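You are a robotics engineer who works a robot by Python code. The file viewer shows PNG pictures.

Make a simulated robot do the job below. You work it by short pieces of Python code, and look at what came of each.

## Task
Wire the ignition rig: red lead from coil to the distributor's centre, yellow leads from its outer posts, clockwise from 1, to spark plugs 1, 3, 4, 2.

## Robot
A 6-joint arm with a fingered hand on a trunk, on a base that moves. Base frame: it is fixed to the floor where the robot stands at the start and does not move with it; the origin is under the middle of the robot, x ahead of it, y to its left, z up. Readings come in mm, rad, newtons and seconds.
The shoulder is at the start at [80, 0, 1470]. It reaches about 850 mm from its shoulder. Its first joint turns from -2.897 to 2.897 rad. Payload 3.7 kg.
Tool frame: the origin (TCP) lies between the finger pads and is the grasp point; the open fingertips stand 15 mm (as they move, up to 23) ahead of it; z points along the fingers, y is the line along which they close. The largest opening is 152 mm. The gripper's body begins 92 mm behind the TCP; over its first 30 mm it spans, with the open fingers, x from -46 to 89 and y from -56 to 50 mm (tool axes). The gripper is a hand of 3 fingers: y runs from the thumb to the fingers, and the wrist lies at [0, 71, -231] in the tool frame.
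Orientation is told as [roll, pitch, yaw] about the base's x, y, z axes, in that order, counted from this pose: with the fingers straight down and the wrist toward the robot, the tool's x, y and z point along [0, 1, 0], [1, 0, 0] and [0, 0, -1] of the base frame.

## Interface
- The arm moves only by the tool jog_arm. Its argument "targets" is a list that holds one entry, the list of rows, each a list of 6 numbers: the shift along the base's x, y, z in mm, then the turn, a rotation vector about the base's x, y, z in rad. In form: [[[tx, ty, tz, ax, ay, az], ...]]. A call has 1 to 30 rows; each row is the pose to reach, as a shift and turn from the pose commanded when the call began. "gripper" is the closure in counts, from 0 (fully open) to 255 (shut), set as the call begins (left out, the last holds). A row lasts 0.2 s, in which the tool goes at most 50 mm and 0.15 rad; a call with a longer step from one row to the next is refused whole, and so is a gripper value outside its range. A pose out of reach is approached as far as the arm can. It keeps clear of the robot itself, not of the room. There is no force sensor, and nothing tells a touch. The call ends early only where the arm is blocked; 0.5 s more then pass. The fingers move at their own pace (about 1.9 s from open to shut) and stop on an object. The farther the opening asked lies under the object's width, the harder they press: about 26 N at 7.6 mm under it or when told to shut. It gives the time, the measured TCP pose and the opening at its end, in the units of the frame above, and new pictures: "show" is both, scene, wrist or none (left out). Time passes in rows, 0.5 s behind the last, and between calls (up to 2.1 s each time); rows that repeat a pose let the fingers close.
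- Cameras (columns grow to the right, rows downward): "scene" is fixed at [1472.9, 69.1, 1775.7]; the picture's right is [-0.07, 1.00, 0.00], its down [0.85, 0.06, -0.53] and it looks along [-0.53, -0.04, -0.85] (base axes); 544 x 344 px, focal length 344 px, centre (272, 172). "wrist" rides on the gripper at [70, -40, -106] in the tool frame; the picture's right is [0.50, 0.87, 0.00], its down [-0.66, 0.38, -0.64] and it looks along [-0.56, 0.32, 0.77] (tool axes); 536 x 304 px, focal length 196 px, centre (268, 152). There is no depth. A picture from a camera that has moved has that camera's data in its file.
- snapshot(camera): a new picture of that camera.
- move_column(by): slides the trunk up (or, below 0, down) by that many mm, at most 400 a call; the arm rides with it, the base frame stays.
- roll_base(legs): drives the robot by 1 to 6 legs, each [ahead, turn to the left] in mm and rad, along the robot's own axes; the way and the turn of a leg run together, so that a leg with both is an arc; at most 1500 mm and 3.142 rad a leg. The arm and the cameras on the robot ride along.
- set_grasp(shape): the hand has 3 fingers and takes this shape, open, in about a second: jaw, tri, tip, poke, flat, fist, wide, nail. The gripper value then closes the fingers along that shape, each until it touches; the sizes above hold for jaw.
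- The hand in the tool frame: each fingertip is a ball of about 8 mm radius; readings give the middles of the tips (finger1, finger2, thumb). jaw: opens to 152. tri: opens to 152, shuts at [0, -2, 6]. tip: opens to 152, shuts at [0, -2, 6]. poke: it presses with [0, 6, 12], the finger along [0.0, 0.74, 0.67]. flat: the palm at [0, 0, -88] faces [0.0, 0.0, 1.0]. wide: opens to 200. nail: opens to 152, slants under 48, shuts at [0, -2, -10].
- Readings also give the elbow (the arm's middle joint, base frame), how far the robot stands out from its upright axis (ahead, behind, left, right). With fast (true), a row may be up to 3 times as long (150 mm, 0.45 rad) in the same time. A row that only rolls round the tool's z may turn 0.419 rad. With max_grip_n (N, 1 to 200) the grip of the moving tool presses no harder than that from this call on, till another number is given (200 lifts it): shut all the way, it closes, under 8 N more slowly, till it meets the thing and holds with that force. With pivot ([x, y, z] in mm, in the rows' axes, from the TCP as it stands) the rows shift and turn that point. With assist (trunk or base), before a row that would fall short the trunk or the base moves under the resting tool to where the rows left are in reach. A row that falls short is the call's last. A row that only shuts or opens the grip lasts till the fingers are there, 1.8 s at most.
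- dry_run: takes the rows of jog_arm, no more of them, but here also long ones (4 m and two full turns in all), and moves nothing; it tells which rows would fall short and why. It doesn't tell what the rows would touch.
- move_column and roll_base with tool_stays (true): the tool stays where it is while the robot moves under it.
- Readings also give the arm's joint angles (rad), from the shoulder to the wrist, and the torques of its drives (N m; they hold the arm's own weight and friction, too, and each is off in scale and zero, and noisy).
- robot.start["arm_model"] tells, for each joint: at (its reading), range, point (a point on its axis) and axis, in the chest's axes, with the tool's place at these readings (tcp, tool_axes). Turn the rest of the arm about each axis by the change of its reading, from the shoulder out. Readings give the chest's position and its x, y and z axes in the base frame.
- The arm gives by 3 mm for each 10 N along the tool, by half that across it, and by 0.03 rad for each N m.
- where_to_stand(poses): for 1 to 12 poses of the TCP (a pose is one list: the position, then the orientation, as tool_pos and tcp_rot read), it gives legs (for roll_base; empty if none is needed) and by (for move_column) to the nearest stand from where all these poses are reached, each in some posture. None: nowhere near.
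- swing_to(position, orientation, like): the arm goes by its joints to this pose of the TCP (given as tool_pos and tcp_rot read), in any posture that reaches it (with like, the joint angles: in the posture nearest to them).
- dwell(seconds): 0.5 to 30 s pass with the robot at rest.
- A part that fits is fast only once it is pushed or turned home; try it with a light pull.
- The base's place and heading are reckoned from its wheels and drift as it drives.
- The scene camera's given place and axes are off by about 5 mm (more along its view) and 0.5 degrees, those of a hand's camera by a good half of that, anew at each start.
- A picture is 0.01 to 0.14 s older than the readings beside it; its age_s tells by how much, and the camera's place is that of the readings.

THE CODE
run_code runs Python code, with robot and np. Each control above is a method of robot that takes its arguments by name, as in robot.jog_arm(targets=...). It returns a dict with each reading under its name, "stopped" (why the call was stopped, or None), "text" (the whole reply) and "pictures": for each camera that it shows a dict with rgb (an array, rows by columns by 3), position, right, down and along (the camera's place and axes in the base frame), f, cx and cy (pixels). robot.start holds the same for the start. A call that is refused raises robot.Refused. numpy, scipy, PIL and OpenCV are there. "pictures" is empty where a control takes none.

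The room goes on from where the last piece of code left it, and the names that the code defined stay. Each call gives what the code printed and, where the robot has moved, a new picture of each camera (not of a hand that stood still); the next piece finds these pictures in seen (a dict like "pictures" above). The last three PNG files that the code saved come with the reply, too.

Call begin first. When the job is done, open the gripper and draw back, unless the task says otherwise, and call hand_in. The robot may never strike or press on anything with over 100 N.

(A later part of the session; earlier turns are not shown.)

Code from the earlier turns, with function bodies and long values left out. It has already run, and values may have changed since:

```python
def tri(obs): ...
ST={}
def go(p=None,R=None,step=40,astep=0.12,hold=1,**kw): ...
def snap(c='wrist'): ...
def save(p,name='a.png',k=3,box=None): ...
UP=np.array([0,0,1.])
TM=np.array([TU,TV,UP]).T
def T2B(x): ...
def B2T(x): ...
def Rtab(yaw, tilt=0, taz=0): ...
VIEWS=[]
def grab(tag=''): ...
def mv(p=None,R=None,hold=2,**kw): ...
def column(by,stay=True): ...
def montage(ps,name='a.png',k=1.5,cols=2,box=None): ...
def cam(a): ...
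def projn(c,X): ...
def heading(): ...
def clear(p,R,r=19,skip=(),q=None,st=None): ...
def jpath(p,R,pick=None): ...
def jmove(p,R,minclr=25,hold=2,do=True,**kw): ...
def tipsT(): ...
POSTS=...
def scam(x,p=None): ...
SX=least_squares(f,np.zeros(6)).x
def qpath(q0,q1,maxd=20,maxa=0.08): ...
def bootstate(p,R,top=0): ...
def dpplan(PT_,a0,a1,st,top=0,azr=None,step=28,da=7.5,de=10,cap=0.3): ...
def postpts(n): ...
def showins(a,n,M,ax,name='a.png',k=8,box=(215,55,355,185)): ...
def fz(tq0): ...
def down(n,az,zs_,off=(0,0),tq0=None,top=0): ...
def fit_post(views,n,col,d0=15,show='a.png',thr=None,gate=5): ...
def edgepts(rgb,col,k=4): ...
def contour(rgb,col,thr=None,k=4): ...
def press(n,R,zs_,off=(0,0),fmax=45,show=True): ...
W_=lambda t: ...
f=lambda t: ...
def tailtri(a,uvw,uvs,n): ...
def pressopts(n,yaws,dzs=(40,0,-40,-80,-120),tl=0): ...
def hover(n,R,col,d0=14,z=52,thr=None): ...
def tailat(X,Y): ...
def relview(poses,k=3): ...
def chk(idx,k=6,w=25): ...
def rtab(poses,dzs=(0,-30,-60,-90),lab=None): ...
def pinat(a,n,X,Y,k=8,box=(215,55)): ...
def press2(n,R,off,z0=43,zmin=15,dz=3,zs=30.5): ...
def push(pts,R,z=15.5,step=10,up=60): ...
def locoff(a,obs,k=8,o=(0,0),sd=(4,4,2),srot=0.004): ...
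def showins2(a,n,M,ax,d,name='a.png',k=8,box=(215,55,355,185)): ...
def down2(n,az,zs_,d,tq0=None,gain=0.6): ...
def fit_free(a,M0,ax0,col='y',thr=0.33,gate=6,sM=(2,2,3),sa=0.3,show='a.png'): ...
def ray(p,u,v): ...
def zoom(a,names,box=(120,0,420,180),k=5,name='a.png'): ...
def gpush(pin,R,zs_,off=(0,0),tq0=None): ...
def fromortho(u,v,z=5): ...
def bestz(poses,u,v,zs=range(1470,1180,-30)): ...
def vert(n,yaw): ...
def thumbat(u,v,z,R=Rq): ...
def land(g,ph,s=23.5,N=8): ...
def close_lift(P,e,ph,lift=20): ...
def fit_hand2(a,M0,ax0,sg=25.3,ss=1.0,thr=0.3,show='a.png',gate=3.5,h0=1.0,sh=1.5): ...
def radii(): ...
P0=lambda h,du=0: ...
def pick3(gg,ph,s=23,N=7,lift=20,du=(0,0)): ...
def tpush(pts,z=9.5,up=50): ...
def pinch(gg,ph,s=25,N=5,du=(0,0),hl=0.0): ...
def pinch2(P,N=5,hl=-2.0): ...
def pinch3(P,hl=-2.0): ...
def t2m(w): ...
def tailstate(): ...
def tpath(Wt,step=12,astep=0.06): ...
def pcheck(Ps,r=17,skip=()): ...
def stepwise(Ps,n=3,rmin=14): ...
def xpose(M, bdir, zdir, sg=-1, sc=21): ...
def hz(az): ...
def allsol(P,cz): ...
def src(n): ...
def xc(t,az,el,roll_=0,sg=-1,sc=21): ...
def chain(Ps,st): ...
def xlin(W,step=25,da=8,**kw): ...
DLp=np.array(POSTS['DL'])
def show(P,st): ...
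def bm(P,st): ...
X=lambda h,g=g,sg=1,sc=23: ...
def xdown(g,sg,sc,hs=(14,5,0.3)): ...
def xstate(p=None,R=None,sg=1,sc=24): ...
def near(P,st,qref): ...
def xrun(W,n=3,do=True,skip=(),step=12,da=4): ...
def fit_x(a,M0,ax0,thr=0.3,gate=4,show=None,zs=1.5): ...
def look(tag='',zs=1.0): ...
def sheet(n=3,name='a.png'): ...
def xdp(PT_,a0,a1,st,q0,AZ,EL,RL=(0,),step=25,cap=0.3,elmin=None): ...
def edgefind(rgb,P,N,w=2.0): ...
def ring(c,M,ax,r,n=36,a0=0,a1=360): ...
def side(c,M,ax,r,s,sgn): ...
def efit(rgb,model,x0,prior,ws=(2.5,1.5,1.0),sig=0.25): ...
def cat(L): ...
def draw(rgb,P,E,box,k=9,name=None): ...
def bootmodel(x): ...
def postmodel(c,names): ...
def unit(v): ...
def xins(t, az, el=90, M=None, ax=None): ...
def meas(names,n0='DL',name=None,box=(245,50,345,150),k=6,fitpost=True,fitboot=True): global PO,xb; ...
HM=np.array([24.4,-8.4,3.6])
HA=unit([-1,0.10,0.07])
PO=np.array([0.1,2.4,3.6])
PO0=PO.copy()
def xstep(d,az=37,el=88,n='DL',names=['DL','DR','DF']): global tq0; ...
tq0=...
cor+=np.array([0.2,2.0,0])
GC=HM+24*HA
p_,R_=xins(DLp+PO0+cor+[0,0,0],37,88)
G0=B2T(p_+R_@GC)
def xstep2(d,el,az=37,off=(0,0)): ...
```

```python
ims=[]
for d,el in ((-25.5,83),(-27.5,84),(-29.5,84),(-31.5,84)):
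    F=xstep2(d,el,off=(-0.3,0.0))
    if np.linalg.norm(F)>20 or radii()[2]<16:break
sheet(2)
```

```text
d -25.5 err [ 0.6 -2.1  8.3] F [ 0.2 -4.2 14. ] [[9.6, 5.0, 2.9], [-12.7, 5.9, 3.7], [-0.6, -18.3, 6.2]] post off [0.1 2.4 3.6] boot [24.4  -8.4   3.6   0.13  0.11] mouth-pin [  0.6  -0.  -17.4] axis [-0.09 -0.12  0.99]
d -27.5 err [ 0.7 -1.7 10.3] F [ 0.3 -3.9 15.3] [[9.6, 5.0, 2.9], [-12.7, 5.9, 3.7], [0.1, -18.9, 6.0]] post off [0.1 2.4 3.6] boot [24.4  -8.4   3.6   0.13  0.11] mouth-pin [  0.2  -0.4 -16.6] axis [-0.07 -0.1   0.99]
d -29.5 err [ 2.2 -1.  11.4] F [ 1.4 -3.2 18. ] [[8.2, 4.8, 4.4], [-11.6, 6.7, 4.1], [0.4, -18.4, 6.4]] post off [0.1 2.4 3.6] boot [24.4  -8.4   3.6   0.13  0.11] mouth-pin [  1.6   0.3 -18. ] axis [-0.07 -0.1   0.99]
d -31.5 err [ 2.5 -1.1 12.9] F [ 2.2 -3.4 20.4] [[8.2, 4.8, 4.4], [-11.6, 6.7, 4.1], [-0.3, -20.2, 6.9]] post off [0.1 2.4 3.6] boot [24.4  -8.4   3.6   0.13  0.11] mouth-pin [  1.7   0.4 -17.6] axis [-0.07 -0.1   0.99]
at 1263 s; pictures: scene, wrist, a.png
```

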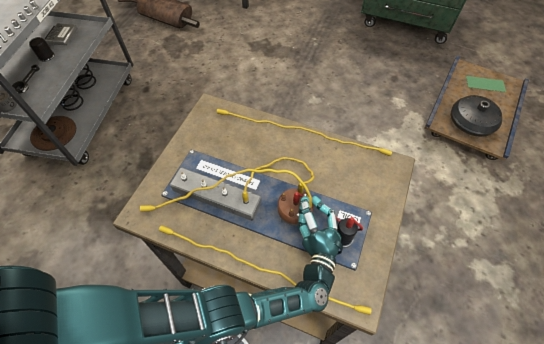

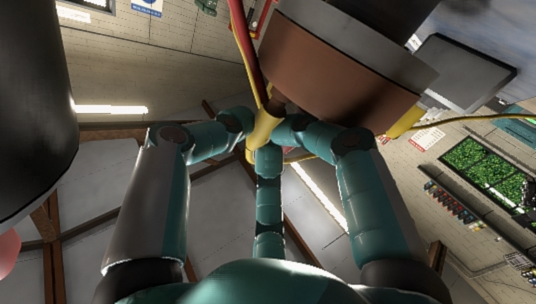

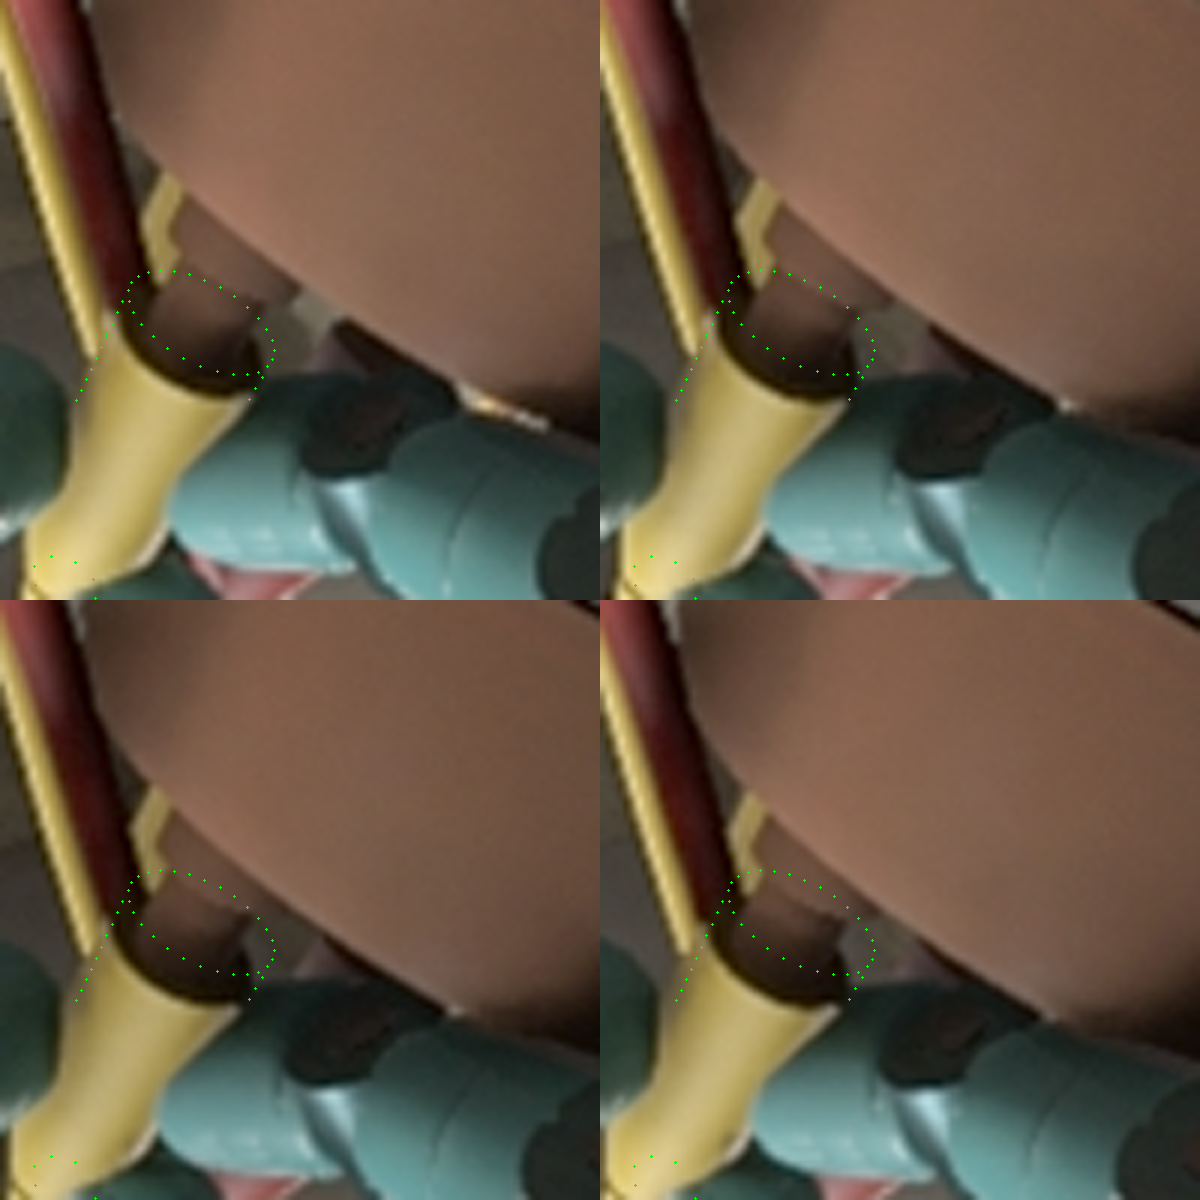

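```python
ims=[]
for d,el in ((-27,84),(-23,83),(-21,83)):
    F=xstep2(d,el,off=(-0.8,-1.5))
sheet(3);save(snap('scene'),'b.png',6,(120,150,400,320));save(snap('wrist'),'c.png',4,(160,30,460,230))
```

```text
d -27 err [2.8 0.5 8.5] F [ 2.7 -1.7 13. ] [[8.2, 4.8, 4.4], [-11.0, 6.9, 4.3], [-0.3, -20.2, 6.9]] post off [0.1 2.4 3.6] boot [24.4  -8.4   3.6   0.13  0.11] mouth-pin [  1.7   0.3 -18.6] axis [-0.08 -0.1   0.99]
d -23 err [2.5 0.6 5.1] F [ 2.4 -1.8  7. ] [[8.2, 4.8, 4.4], [-11.1, 5.8, 4.2], [-0.3, -20.2, 6.9]] post off [0.1 2.4 3.6] boot [24.4  -8.4   3.6   0.13  0.11] mouth-pin [  1.7   1.  -17.7] axis [-0.1  -0.12  0.99]
d -21 err [2.5 0.5 3.3] F [ 2.2 -0.8  5. ] [[8.2, 4.8, 4.4], [-10.4, 6.1, 2.2], [-0.3, -20.2, 6.9]] post off [0.1 2.4 3.6] boot [24.4  -8.4   3.6   0.13  0.11] mouth-pin [  1.8   1.5 -17.5] axis [-0.1  -0.12  0.99]
at 1265 s; pictures: scene, wrist, a.png, b.png, c.png
```

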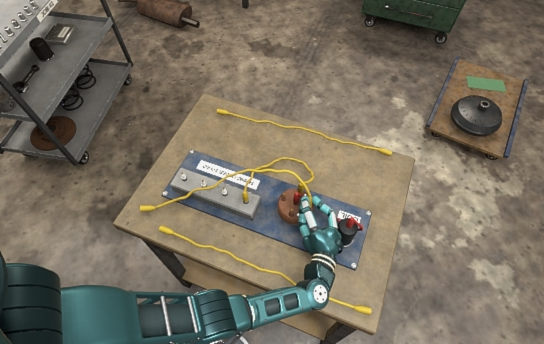

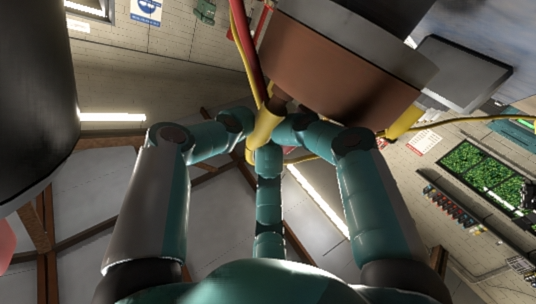

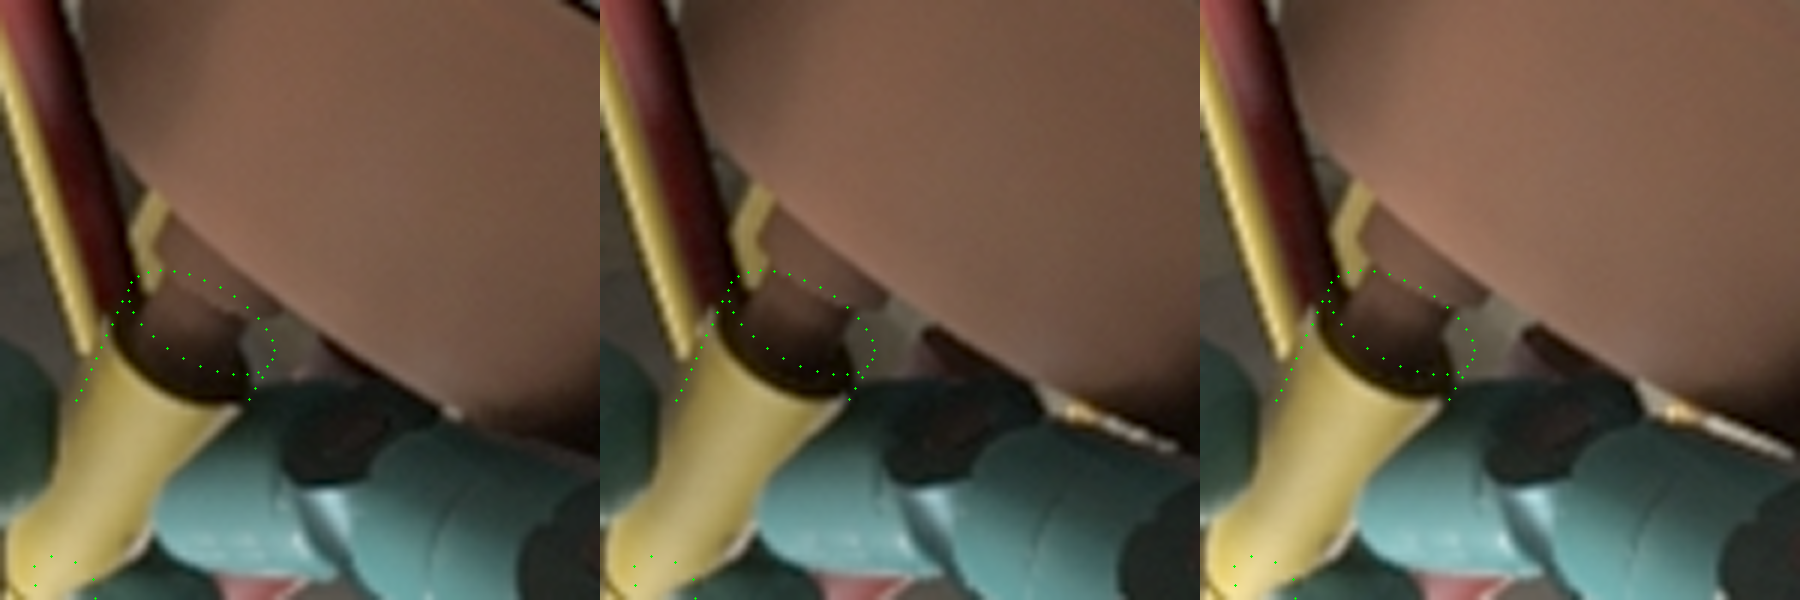

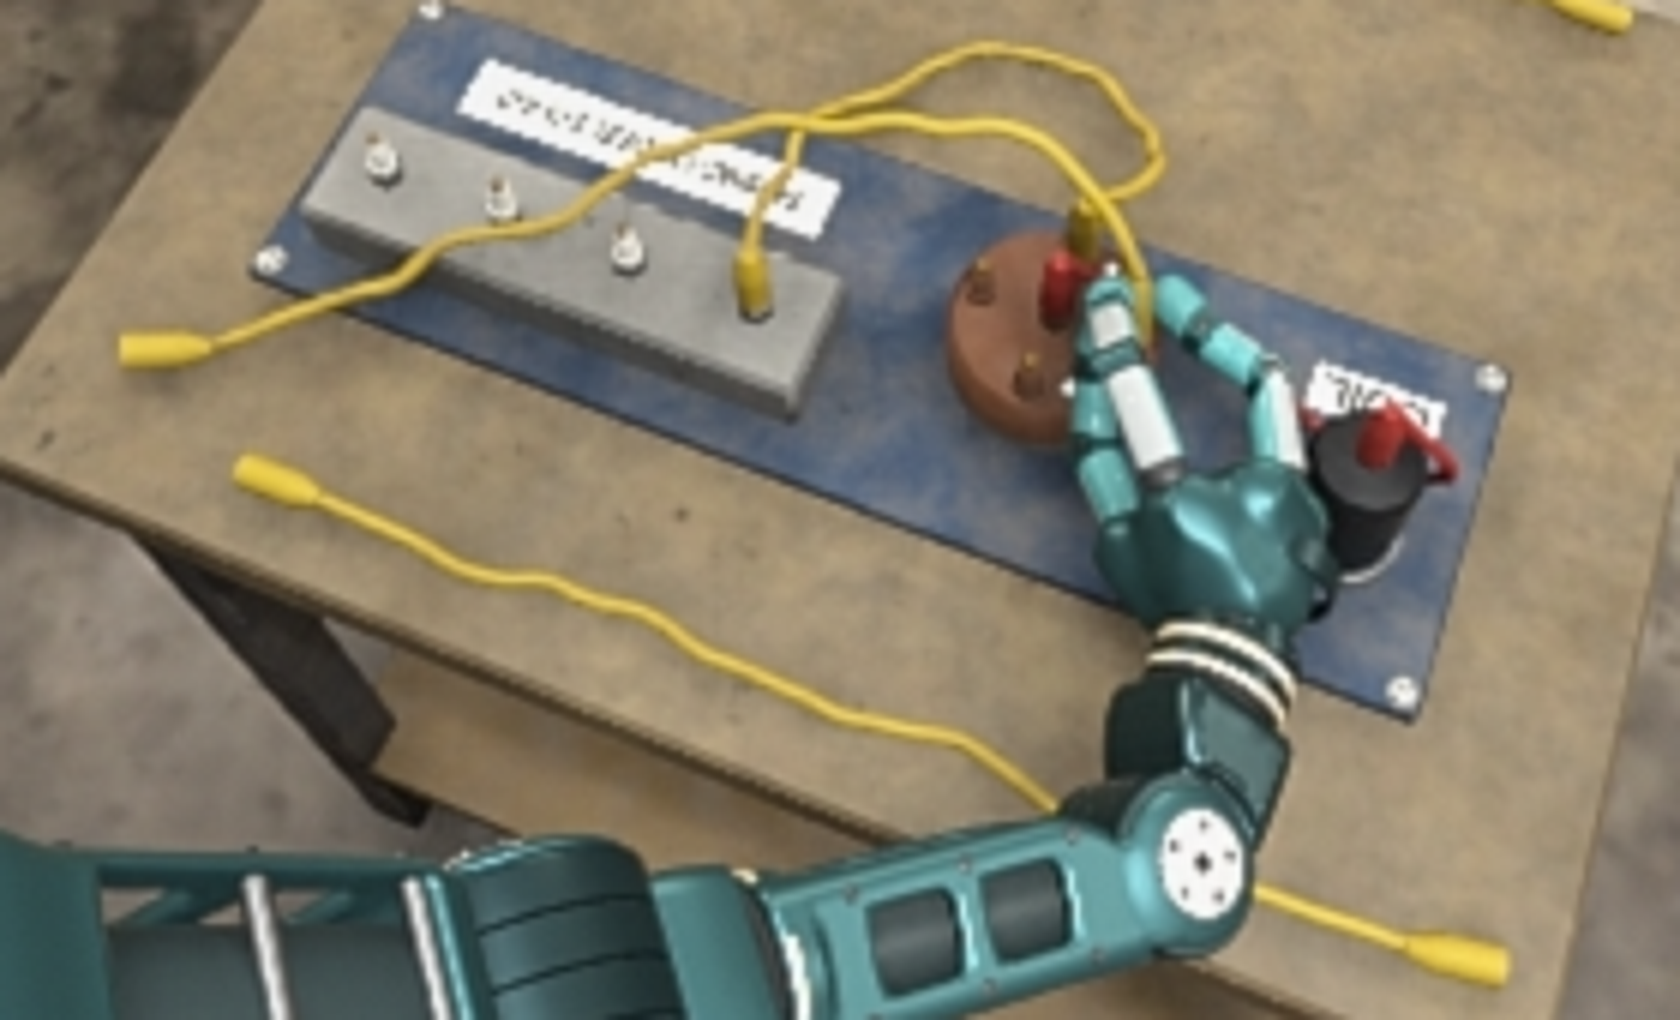

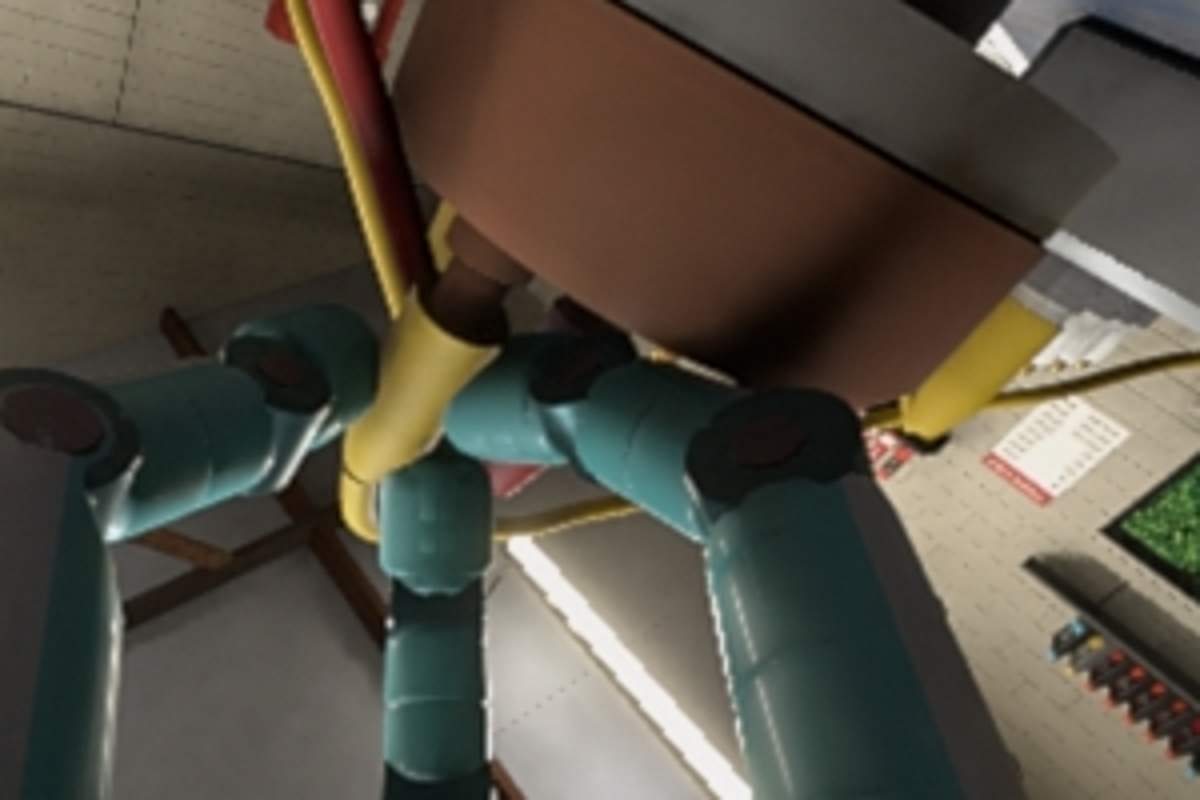

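```python
ims=[]
F=xstep2(-18,83,off=(-0.8,-1.5))
go(gripper=255,max_grip_n=4,hold=2);print(ST['r']['fingertips']);meas([],'DL',fitpost=False,fitboot=False)
go(gripper=226,max_grip_n=4,hold=1);print(ST['r']['fingertips'],fz(tq0));meas([],'DL',fitpost=False,fitboot=False)
sheet(3)
```

```text
d -18 err [ 2.6  0.6 -0.3] F [ 2.3 -0.2  1.1] [[8.9, 4.7, 4.4], [-10.4, 6.1, 2.2], [-0.3, -20.2, 6.9]] post off [0.1 2.4 3.6] boot [24.4  -8.4   3.6   0.13  0.11] mouth-pin [  2.6   0.6 -17.9] axis [-0.11 -0.12  0.99]
[[10.2, 5.7, 4.2], [-11.7, 6.8, 4.3], [-0.3, -20.2, 6.9]]
post off [0.1 2.4 3.6] boot [24.4  -8.4   3.6   0.13  0.11] mouth-pin [  2.7   0.9 -17.6] axis [-0.11 -0.12  0.99]
[[9.7, 6.8, 2.6], [-13.4, 7.4, 3.9], [0.3, -18.8, 6.8]] [2.58 1.35 1.35]
post off [0.1 2.4 3.6] boot [24.4  -8.4   3.6   0.13  0.11] mouth-pin [  2.5   1.1 -17.6] axis [-0.11 -0.12  0.99]
at 1268 s; pictures: scene, wrist, a.png
```

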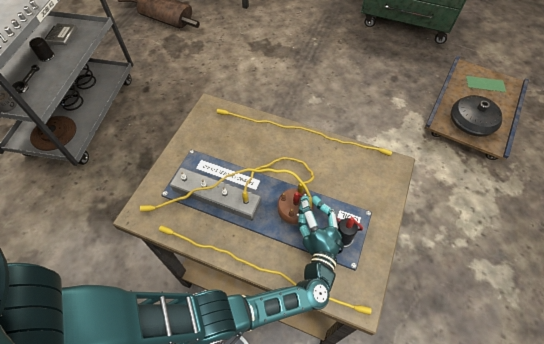

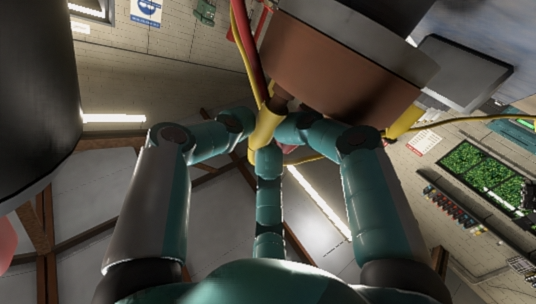

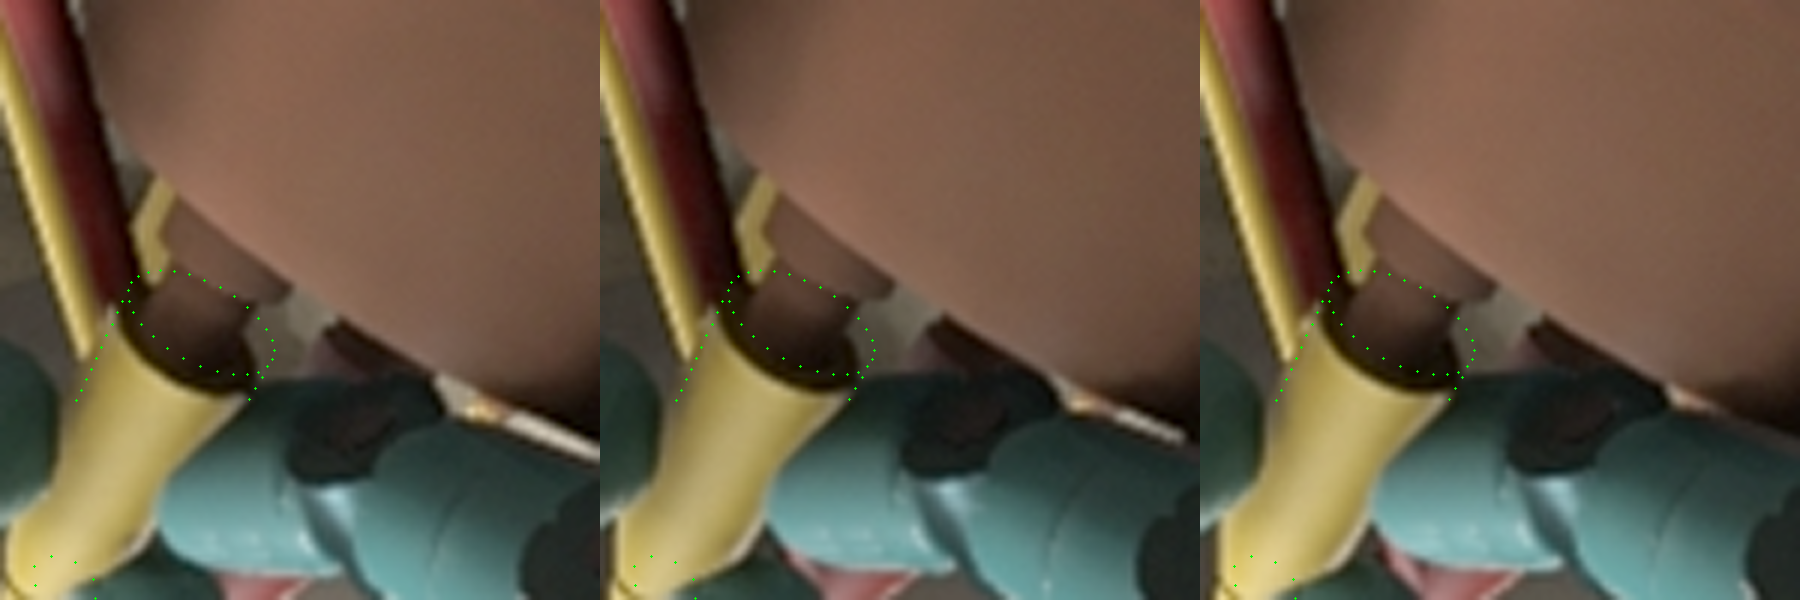

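```python
ims=[]
mv(*xins(G0+[-0.8,-1.5,-15],37,83,M=GC),hold=2,step=3,gripper=216,max_grip_n=200);print(ST['r']['fingertips'],fz(tq0));meas([],'DL',fitpost=False,fitboot=False)
sheet(1)
```

```text
[[11.6, 7.4, 3.3], [-15.2, 7.3, 5.2], [0.1, -21.3, 7.3]] [ 1.16 -0.1   0.37]
post off [0.1 2.4 3.6] boot [24.4  -8.4   3.6   0.13  0.11] mouth-pin [  0.3  -0.1 -14.2] axis [-0.11 -0.12  0.99]
at 1269 s; pictures: scene, wrist, a.png
```

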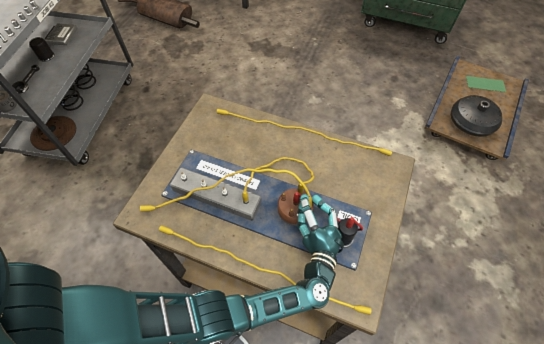

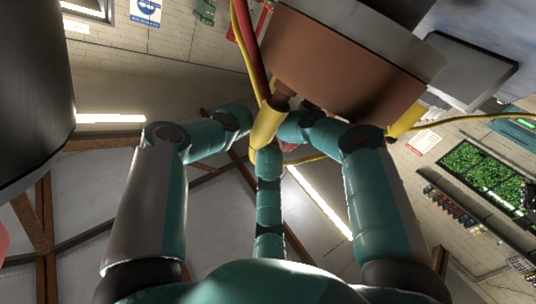

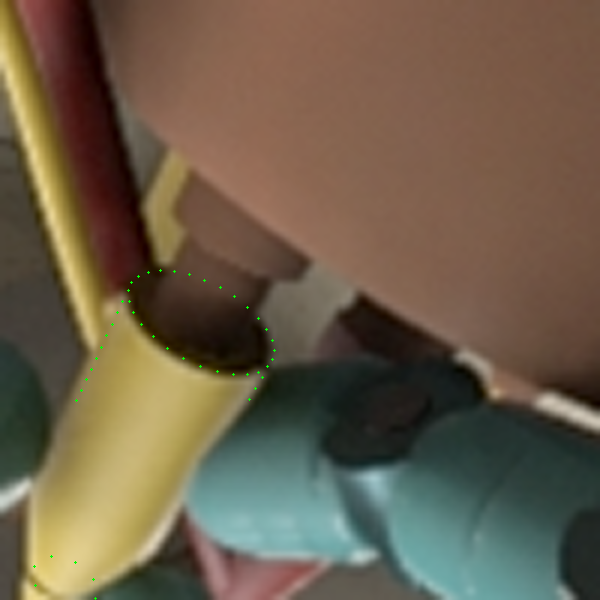

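```python
L=[]
mv(*xins(G0+[-0.8,-1.5,-7],37,83,M=GC),hold=2,step=3,gripper=204);print(ST['r']['fingertips'],fz(tq0));L.append(grab())
mv(*xins(G0+[-0.8,-1.5,-3]+hz(37)*10,37,83,M=GC),hold=1,step=4);L.append(grab())
mv(*xins(G0+[-0.8,-1.5,6]+hz(33)*28,35,83,M=GC),hold=2,step=6);L.append(grab())
montage(L,'a.png',4.5,3,(225,45,345,175));save(snap('scene'),'b.png',6,(120,150,400,320))
```

```text
[[19.3, 10.8, 7.5], [-20.0, 11.1, 5.8], [0.4, -23.6, 5.9]] [ 0.9  -0.03  0.4 ]
at 1272 s; pictures: scene, wrist, a.png, b.png
```

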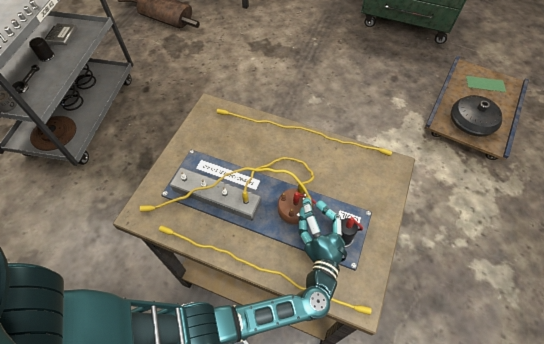

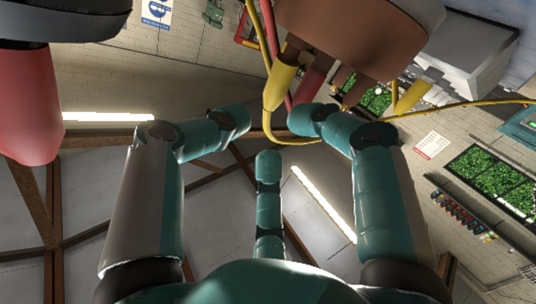

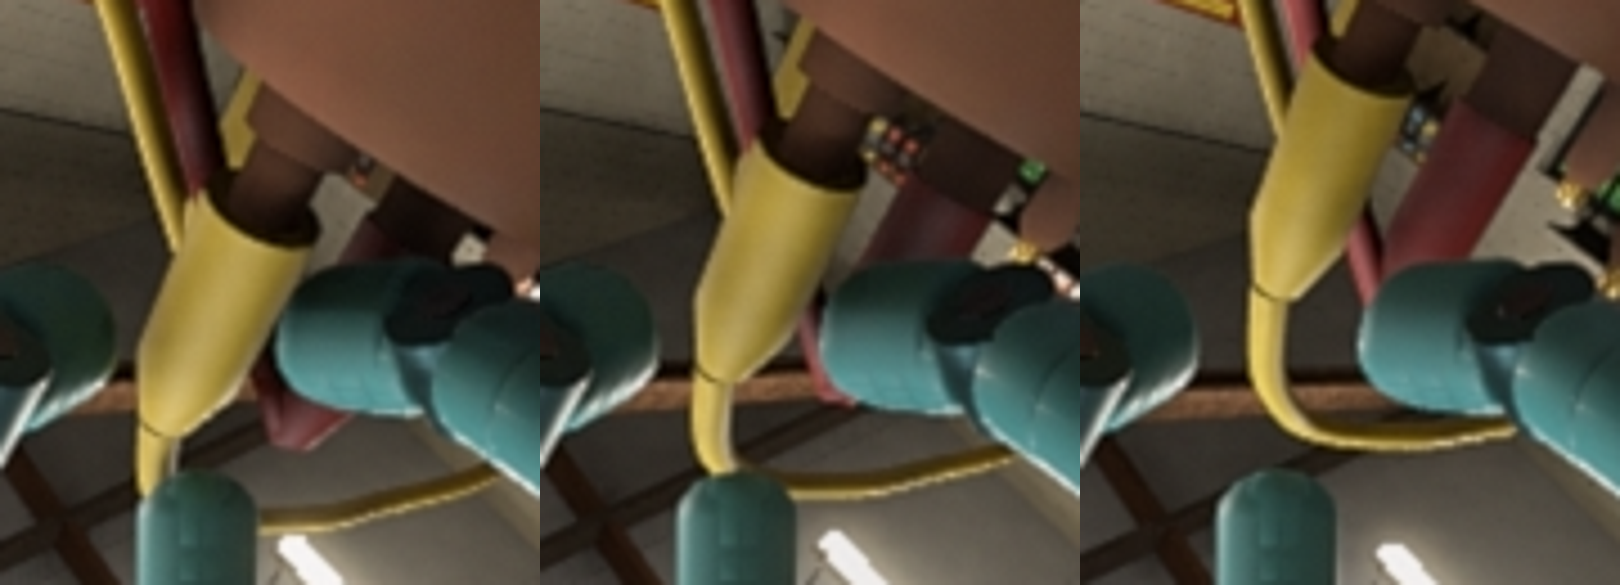

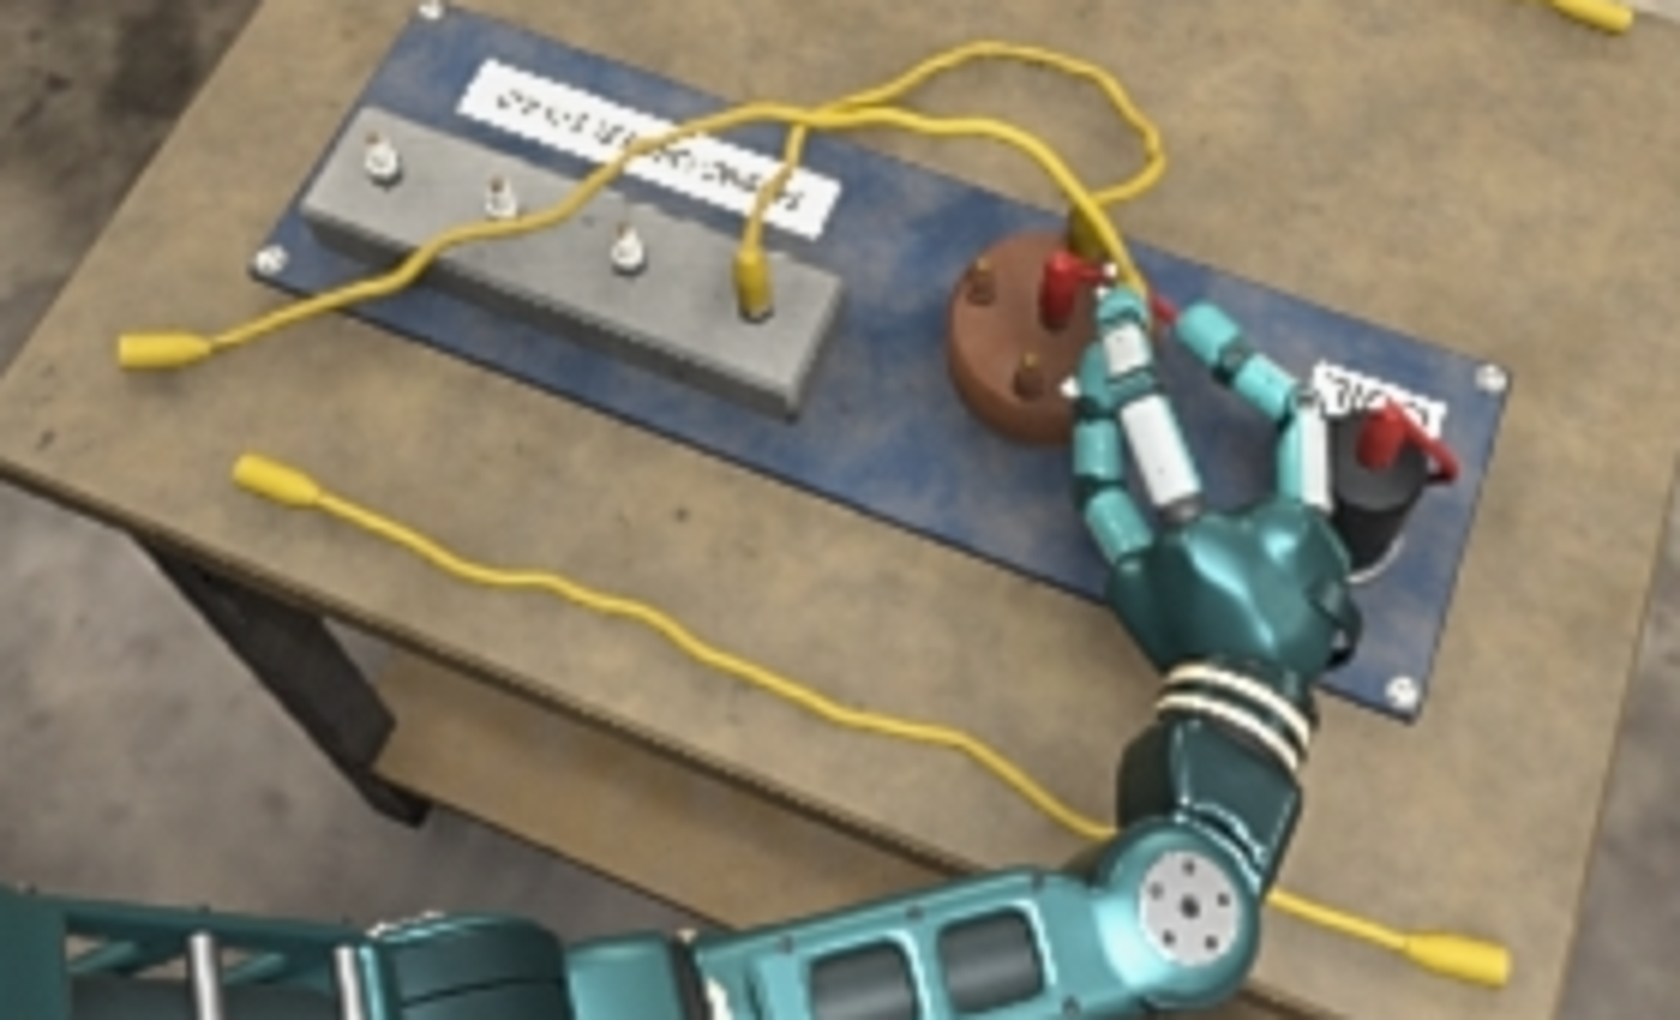

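```python
def onpost(a,n,off,d0=14,t0=(0,0),box=None,k=9,name='a.png',ws=(3,2,1.2)):
    c=cam(a);pin=np.array(POSTS[n])+off
    def un(x):
        ax=unit([x[3],x[4],1]);return T2B(pin+x[:3]),TM@ax
    def m(x):
        M,ax=un(x);below=(c['position']-M)@ax<0
        L=[side(c,M,ax,8.15,np.arange(2,30,2.5),s_) for s_ in (1,-1)]
        for a0,a1 in ((10,170),(190,350)):
            P,N=ring(c,M,ax,8.15,10,a0,a1);e1=unit(np.cross(ax,M-c['position']));e2=np.cross(ax,e1)
            if (np.sin(np.radians(a0))*e2)@(M-c['position'])<0:L.append((P,N))
        return cat(L)
    x,sd,P,E,rms=efit(a['rgb'],m,np.array([0,0,-d0,*t0]),np.array([1,1,3,0.15,0.15]),ws=ws)
    print(n,'mouth-pin',x[:3].round(1),'tilt %.1f to %.0f'%(np.degrees(np.arctan(np.hypot(*x[3:]))),np.degrees(np.arctan2(x[4],x[3]))),'rms %.2f'%rms)
    b=projn(c,un(x)[0]+UP*15)[0].astype(int);box=box or (max(b[0]-45,0),max(b[1]-45,0),max(b[0]-45,0)+90,max(b[1]-45,0)+90)
    im=draw(a['rgb'],P,E,box,k,name);return x,im
x,im=onpost(VIEWS[-1],'DL',PO0,14,(-0.1,-0.15))
VA=VIEWS[-1]
mv(*xins(G0+[0,0,45]+hz(30)*70,33,80,M=GC),hold=1,step=15)
VB=grab();print(B2T(ST['p']),ST['q'])
for yaw in (0,0.15,0.3,0.5):
    print(yaw,[(round(near(P,(ST['chest'],heading()),ST['q'])[0],2),clear(*P,r_,skip=('DL',))) for P,r_ in (((T2B(DLp+[0,0,70]),Rtab(yaw)),28),((T2B(DLp+[0,0,18]),Rtab(yaw)),28),((T2B(DLp+[0,0,8]),Rtab(yaw)),16))])
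jmove(T2B([420,570,215]),Rtab(0.2),do=False)
```

```text
DL mouth-pin [  4.    3.9 -14.9] tilt 13.3 to -119 rms 0.34
jump at 1 [ 0.92  0.24  0.    1.13  1.61 -0.82  3.  ] [ 0.95  0.21  0.    1.22 -1.61  0.83 -0.06]
Traceback (most recent call last):
  File "code248", line 18, in <module>
    mv(*xins(G0+[0,0,45]+hz(30)*70,33,80,M=GC),hold=1,step=15)
    ~~^^^^^^^^^^^^^^^^^^^^^^^^^^^^^^^^^^^^^^^^^^^^^^^^^^^^^^^^
  File "code12", line 11, in mv
    check(poses);raise Exception('path not ok')
                 ^^^^^^^^^^^^^^^^^^^^^^^^^^^^^^
Exception: path not ok
at 1272 s; pictures: a.png
```

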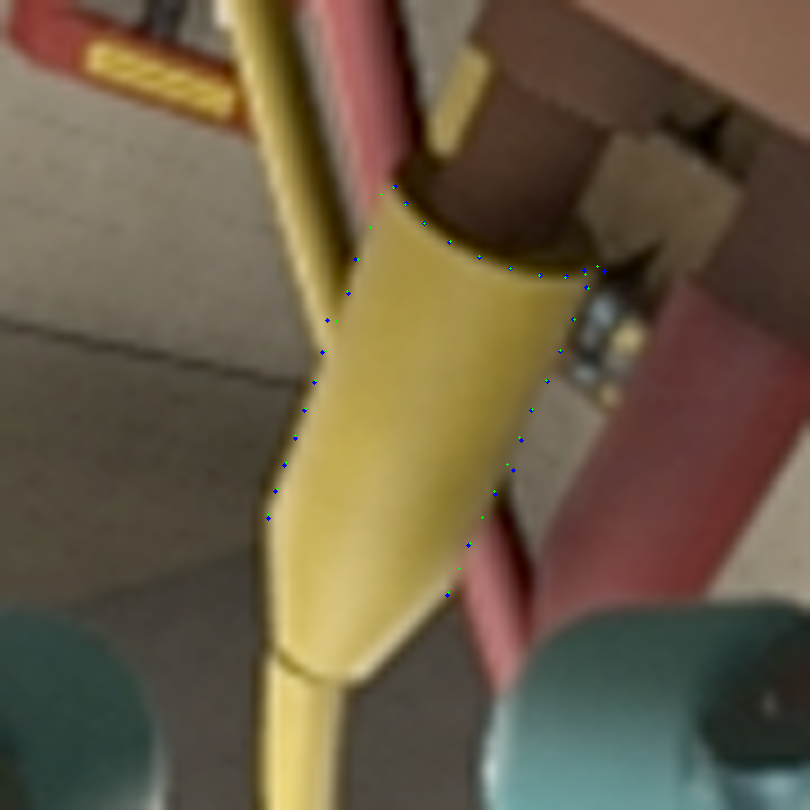

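```python
column(60,stay=False);VB=grab();print(B2T(ST['p']),ST['q'],ST['chest'])
for yaw in (0,0.15,0.3,0.5):
    print(yaw,[(round(near(P,(ST['chest'],heading()),ST['q'])[0],2),clear(*P,r_,skip=('DL',))) for P,r_ in (((T2B(DLp+[0,0,70]),Rtab(yaw)),28),((T2B(DLp+[0,0,18]),Rtab(yaw)),28),((T2B(DLp+[0,0,8]),Rtab(yaw)),16))])
jmove(T2B([420,580,225]),Rtab(0.2),do=False)
```

```text
[382.34 542.18 201.71] [ 0.9   0.27  0.    1.02  1.69 -0.82  2.9 ] [1475.5 -219.1 1467.3]
0 [(np.float64(0.31), (21.6, 'DC', 12)), (np.float64(0.38), (0.1, 'DC', 13)), (np.float64(0.39), (-0.9, 'DC', 14))]
0.15 [(np.float64(0.48), (23.3, 'DC', 12)), (np.float64(0.56), (5.1, 'DC', 13)), (np.float64(0.58), (3.7, 'DC', 14))]
0.3 [(np.float64(0.64), (25.4, 'DC', 12)), (np.float64(0.74), (6.4, 'DN', 26)), (np.float64(0.76), (7.7, 'DN', 28))]
0.5 [(np.float64(0.6), (28.7, 'DC', 12)), (np.float64(0.76), (-0.2, 'DN', 26)), (np.float64(0.8), (1.5, 'DN', 28))]
jpath 18 clear (28.3, 'CO', 38) box [377. 500. 190.] [420. 580. 225.] q [ 0.65  0.49  0.    1.58  0.5  -1.57  2.42]
at 1274 s; pictures: scene, wrist
```

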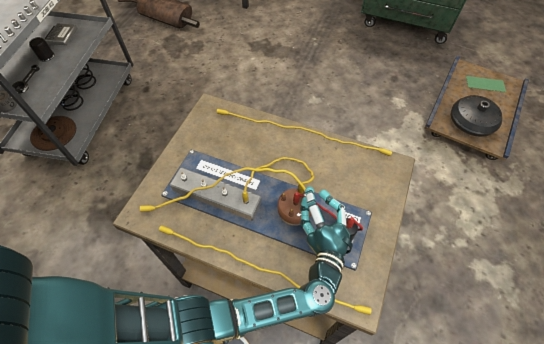

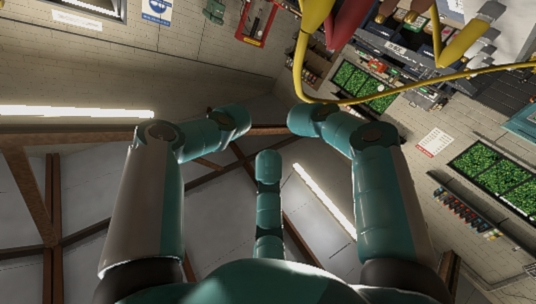

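```python
def cable3d(cA,ptsA,cB,ptsB,n=60):
    # for each point of A, the place on its ray that meets B's polyline
    ptsB=np.array(ptsB,float);S=np.vstack([np.linspace(p,q,40) for p,q in zip(ptsB,ptsB[1:])]);out=[]
    RB=[ray(cB,*s) for s in S];oB=RB[0][0];DB=np.array([r[1] for r in RB])
    for p in ptsA:
        o,d=ray(cA,*p);nn=np.cross(DB,d);dist=np.abs(nn@(oB-o))/np.linalg.norm(nn,axis=1);i=dist.argmin()
        X=tri([(cA,*p),(cB,*S[i])])[0];out.append(np.r_[B2T(X),dist[i]])
    return np.array(out)
sc=scam(SX,snap('scene'));print(sc.keys())
save(sc,'a.png',6,(120,150,400,320));save(VB,'b.png',4,(236,0,536,150))
Ps,Q=jpath(T2B([450,610,240]),Rtab(0.25));print(np.array([B2T(p) for p,R in Ps]).round().tolist())
```

```text
dict_keys(['position', 'right', 'down', 'along', 'f', 'cx', 'cy', 'rgb', 'frame'])
[[381.0, 533.0, 205.0], [380.0, 525.0, 206.0], [381.0, 519.0, 207.0], [382.0, 515.0, 206.0], [384.0, 512.0, 205.0], [387.0, 511.0, 204.0], [391.0, 513.0, 203.0], [394.0, 515.0, 202.0], [399.0, 520.0, 201.0], [403.0, 526.0, 201.0], [408.0, 534.0, 202.0], [413.0, 543.0, 204.0], [419.0, 553.0, 206.0], [424.0, 563.0, 211.0], [430.0, 575.0, 216.0], [437.0, 587.0, 223.0], [443.0, 598.0, 231.0], [450.0, 610.0, 240.0]]
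at 1274 s; pictures: a.png, b.png
```

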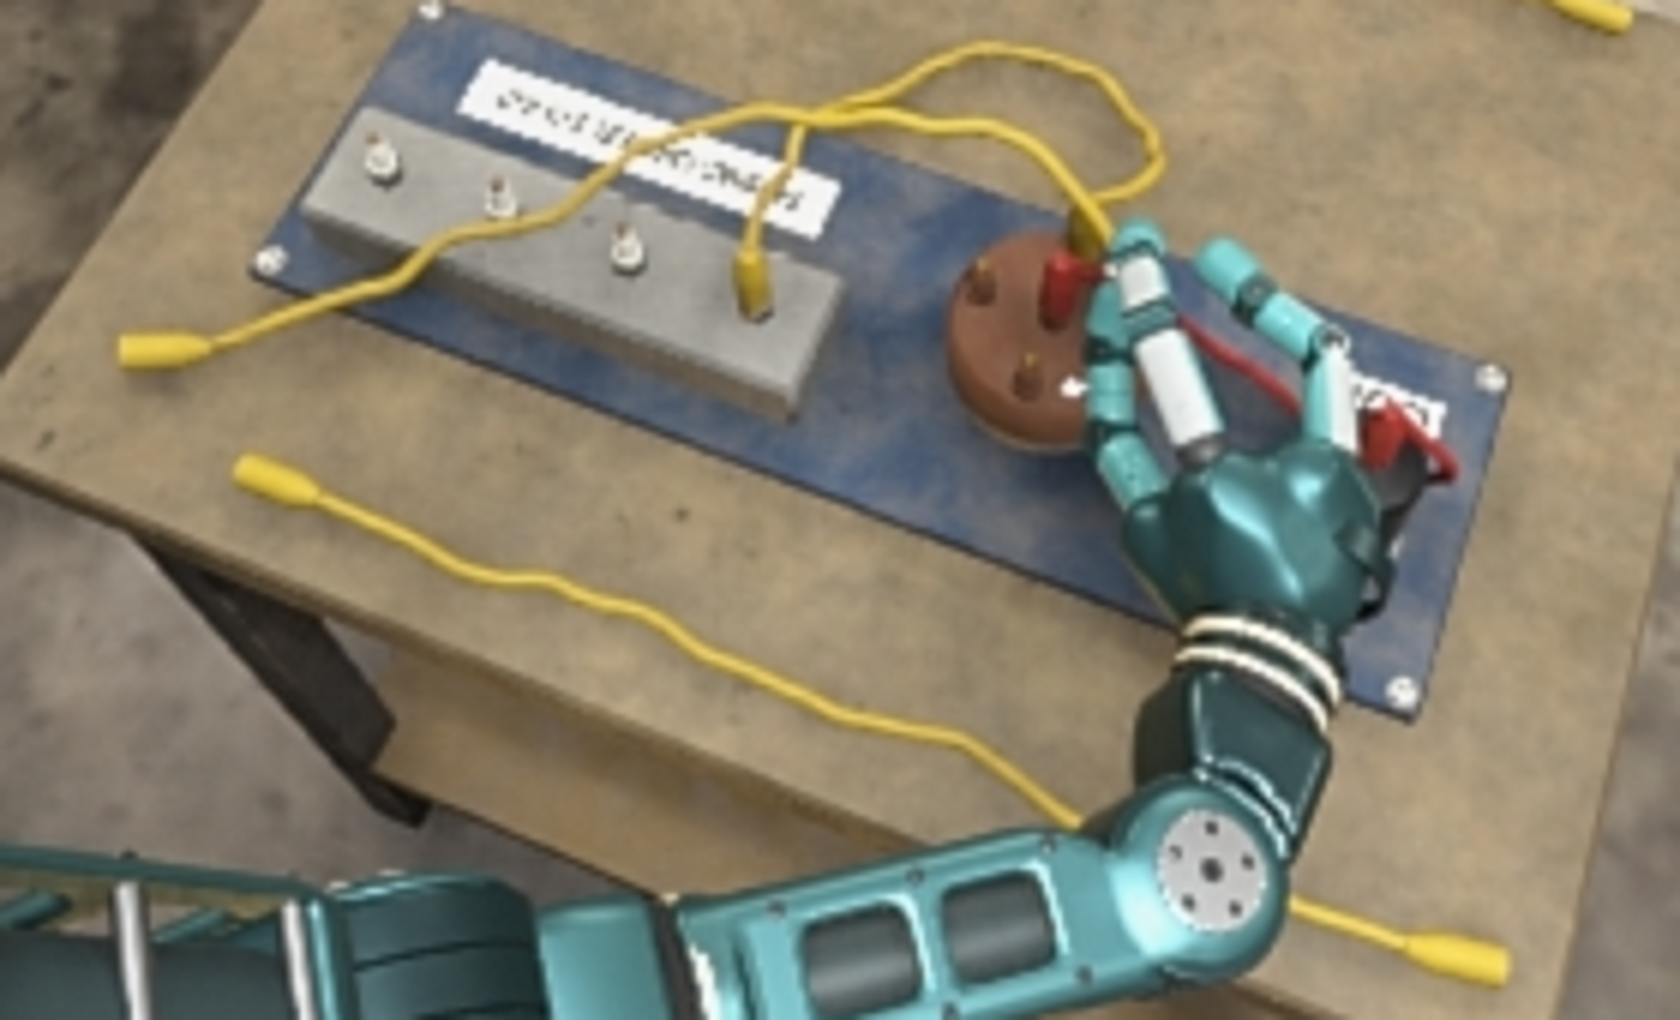

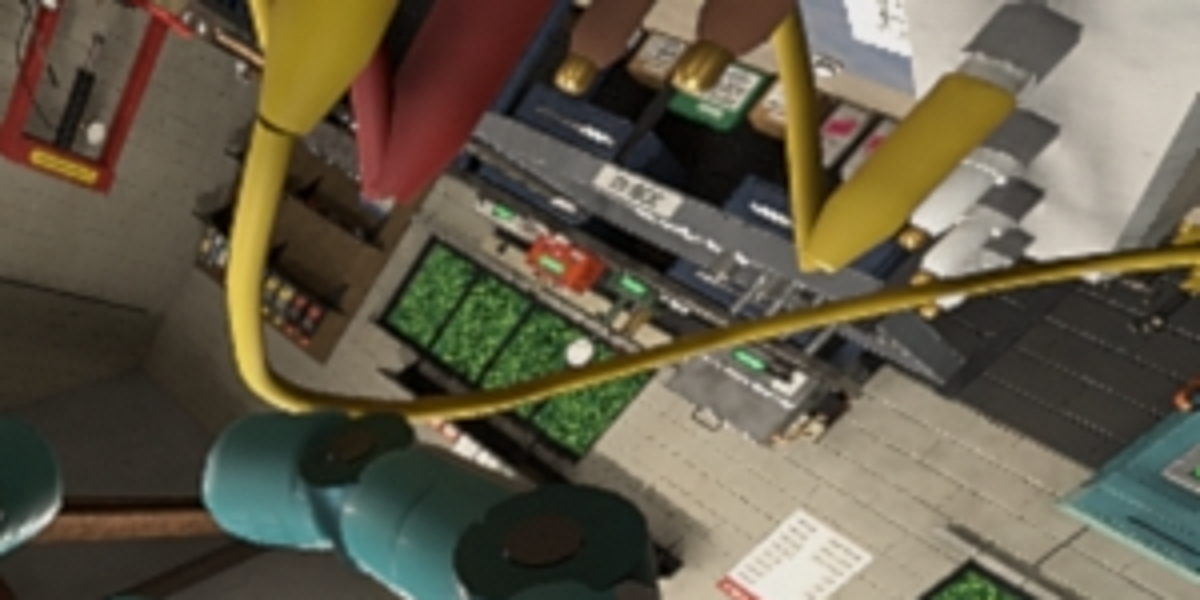

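```python
pA=np.array([[1100,225],[1060,175],[1020,138],[960,125],[880,115],[800,110],[720,120],[640,155],[560,212],[440,245]])/6+[120,150]
pB=np.array([[278,135],[250,230],[245,320],[262,380],[320,405],[420,408],[560,382],[740,335],[900,298],[1060,270],[1190,252]])/4+[236,0]
print(cable3d(sc,pA,cam(VB),pB).round())
jmove(T2B([450,610,240]),Rtab(0.25),gripper=188)
mv(T2B(DLp+[25,25,110]),Rtab(0.25),hold=3);VC=grab()
mv(T2B(DLp+[3,3,80]),Rtab(0.25),hold=3,step=15);VD=grab()
montage([VC,VD],'a.png',3.5,2,(140,20,380,240))
```

```text
[[380. 476. 167.   0.]
 [367. 452. 173.   0.]
 [359. 429. 175.   0.]
 [360. 400. 168.   0.]
 [364. 362. 155.   0.]
 [369. 322. 138.   0.]
 [379. 283. 117.   0.]
 [400. 247.  89.   0.]
 [430. 215.  56.   0.]
 [448. 158.  34.  30.]]
jpath 18 clear (34.4, 'CO', 38) box [380. 511. 201.] [450. 610. 240.] q [ 0.75  0.51  0.    1.61  0.58 -1.68  2.33]
at 1280 s; pictures: scene, wrist, a.png
```

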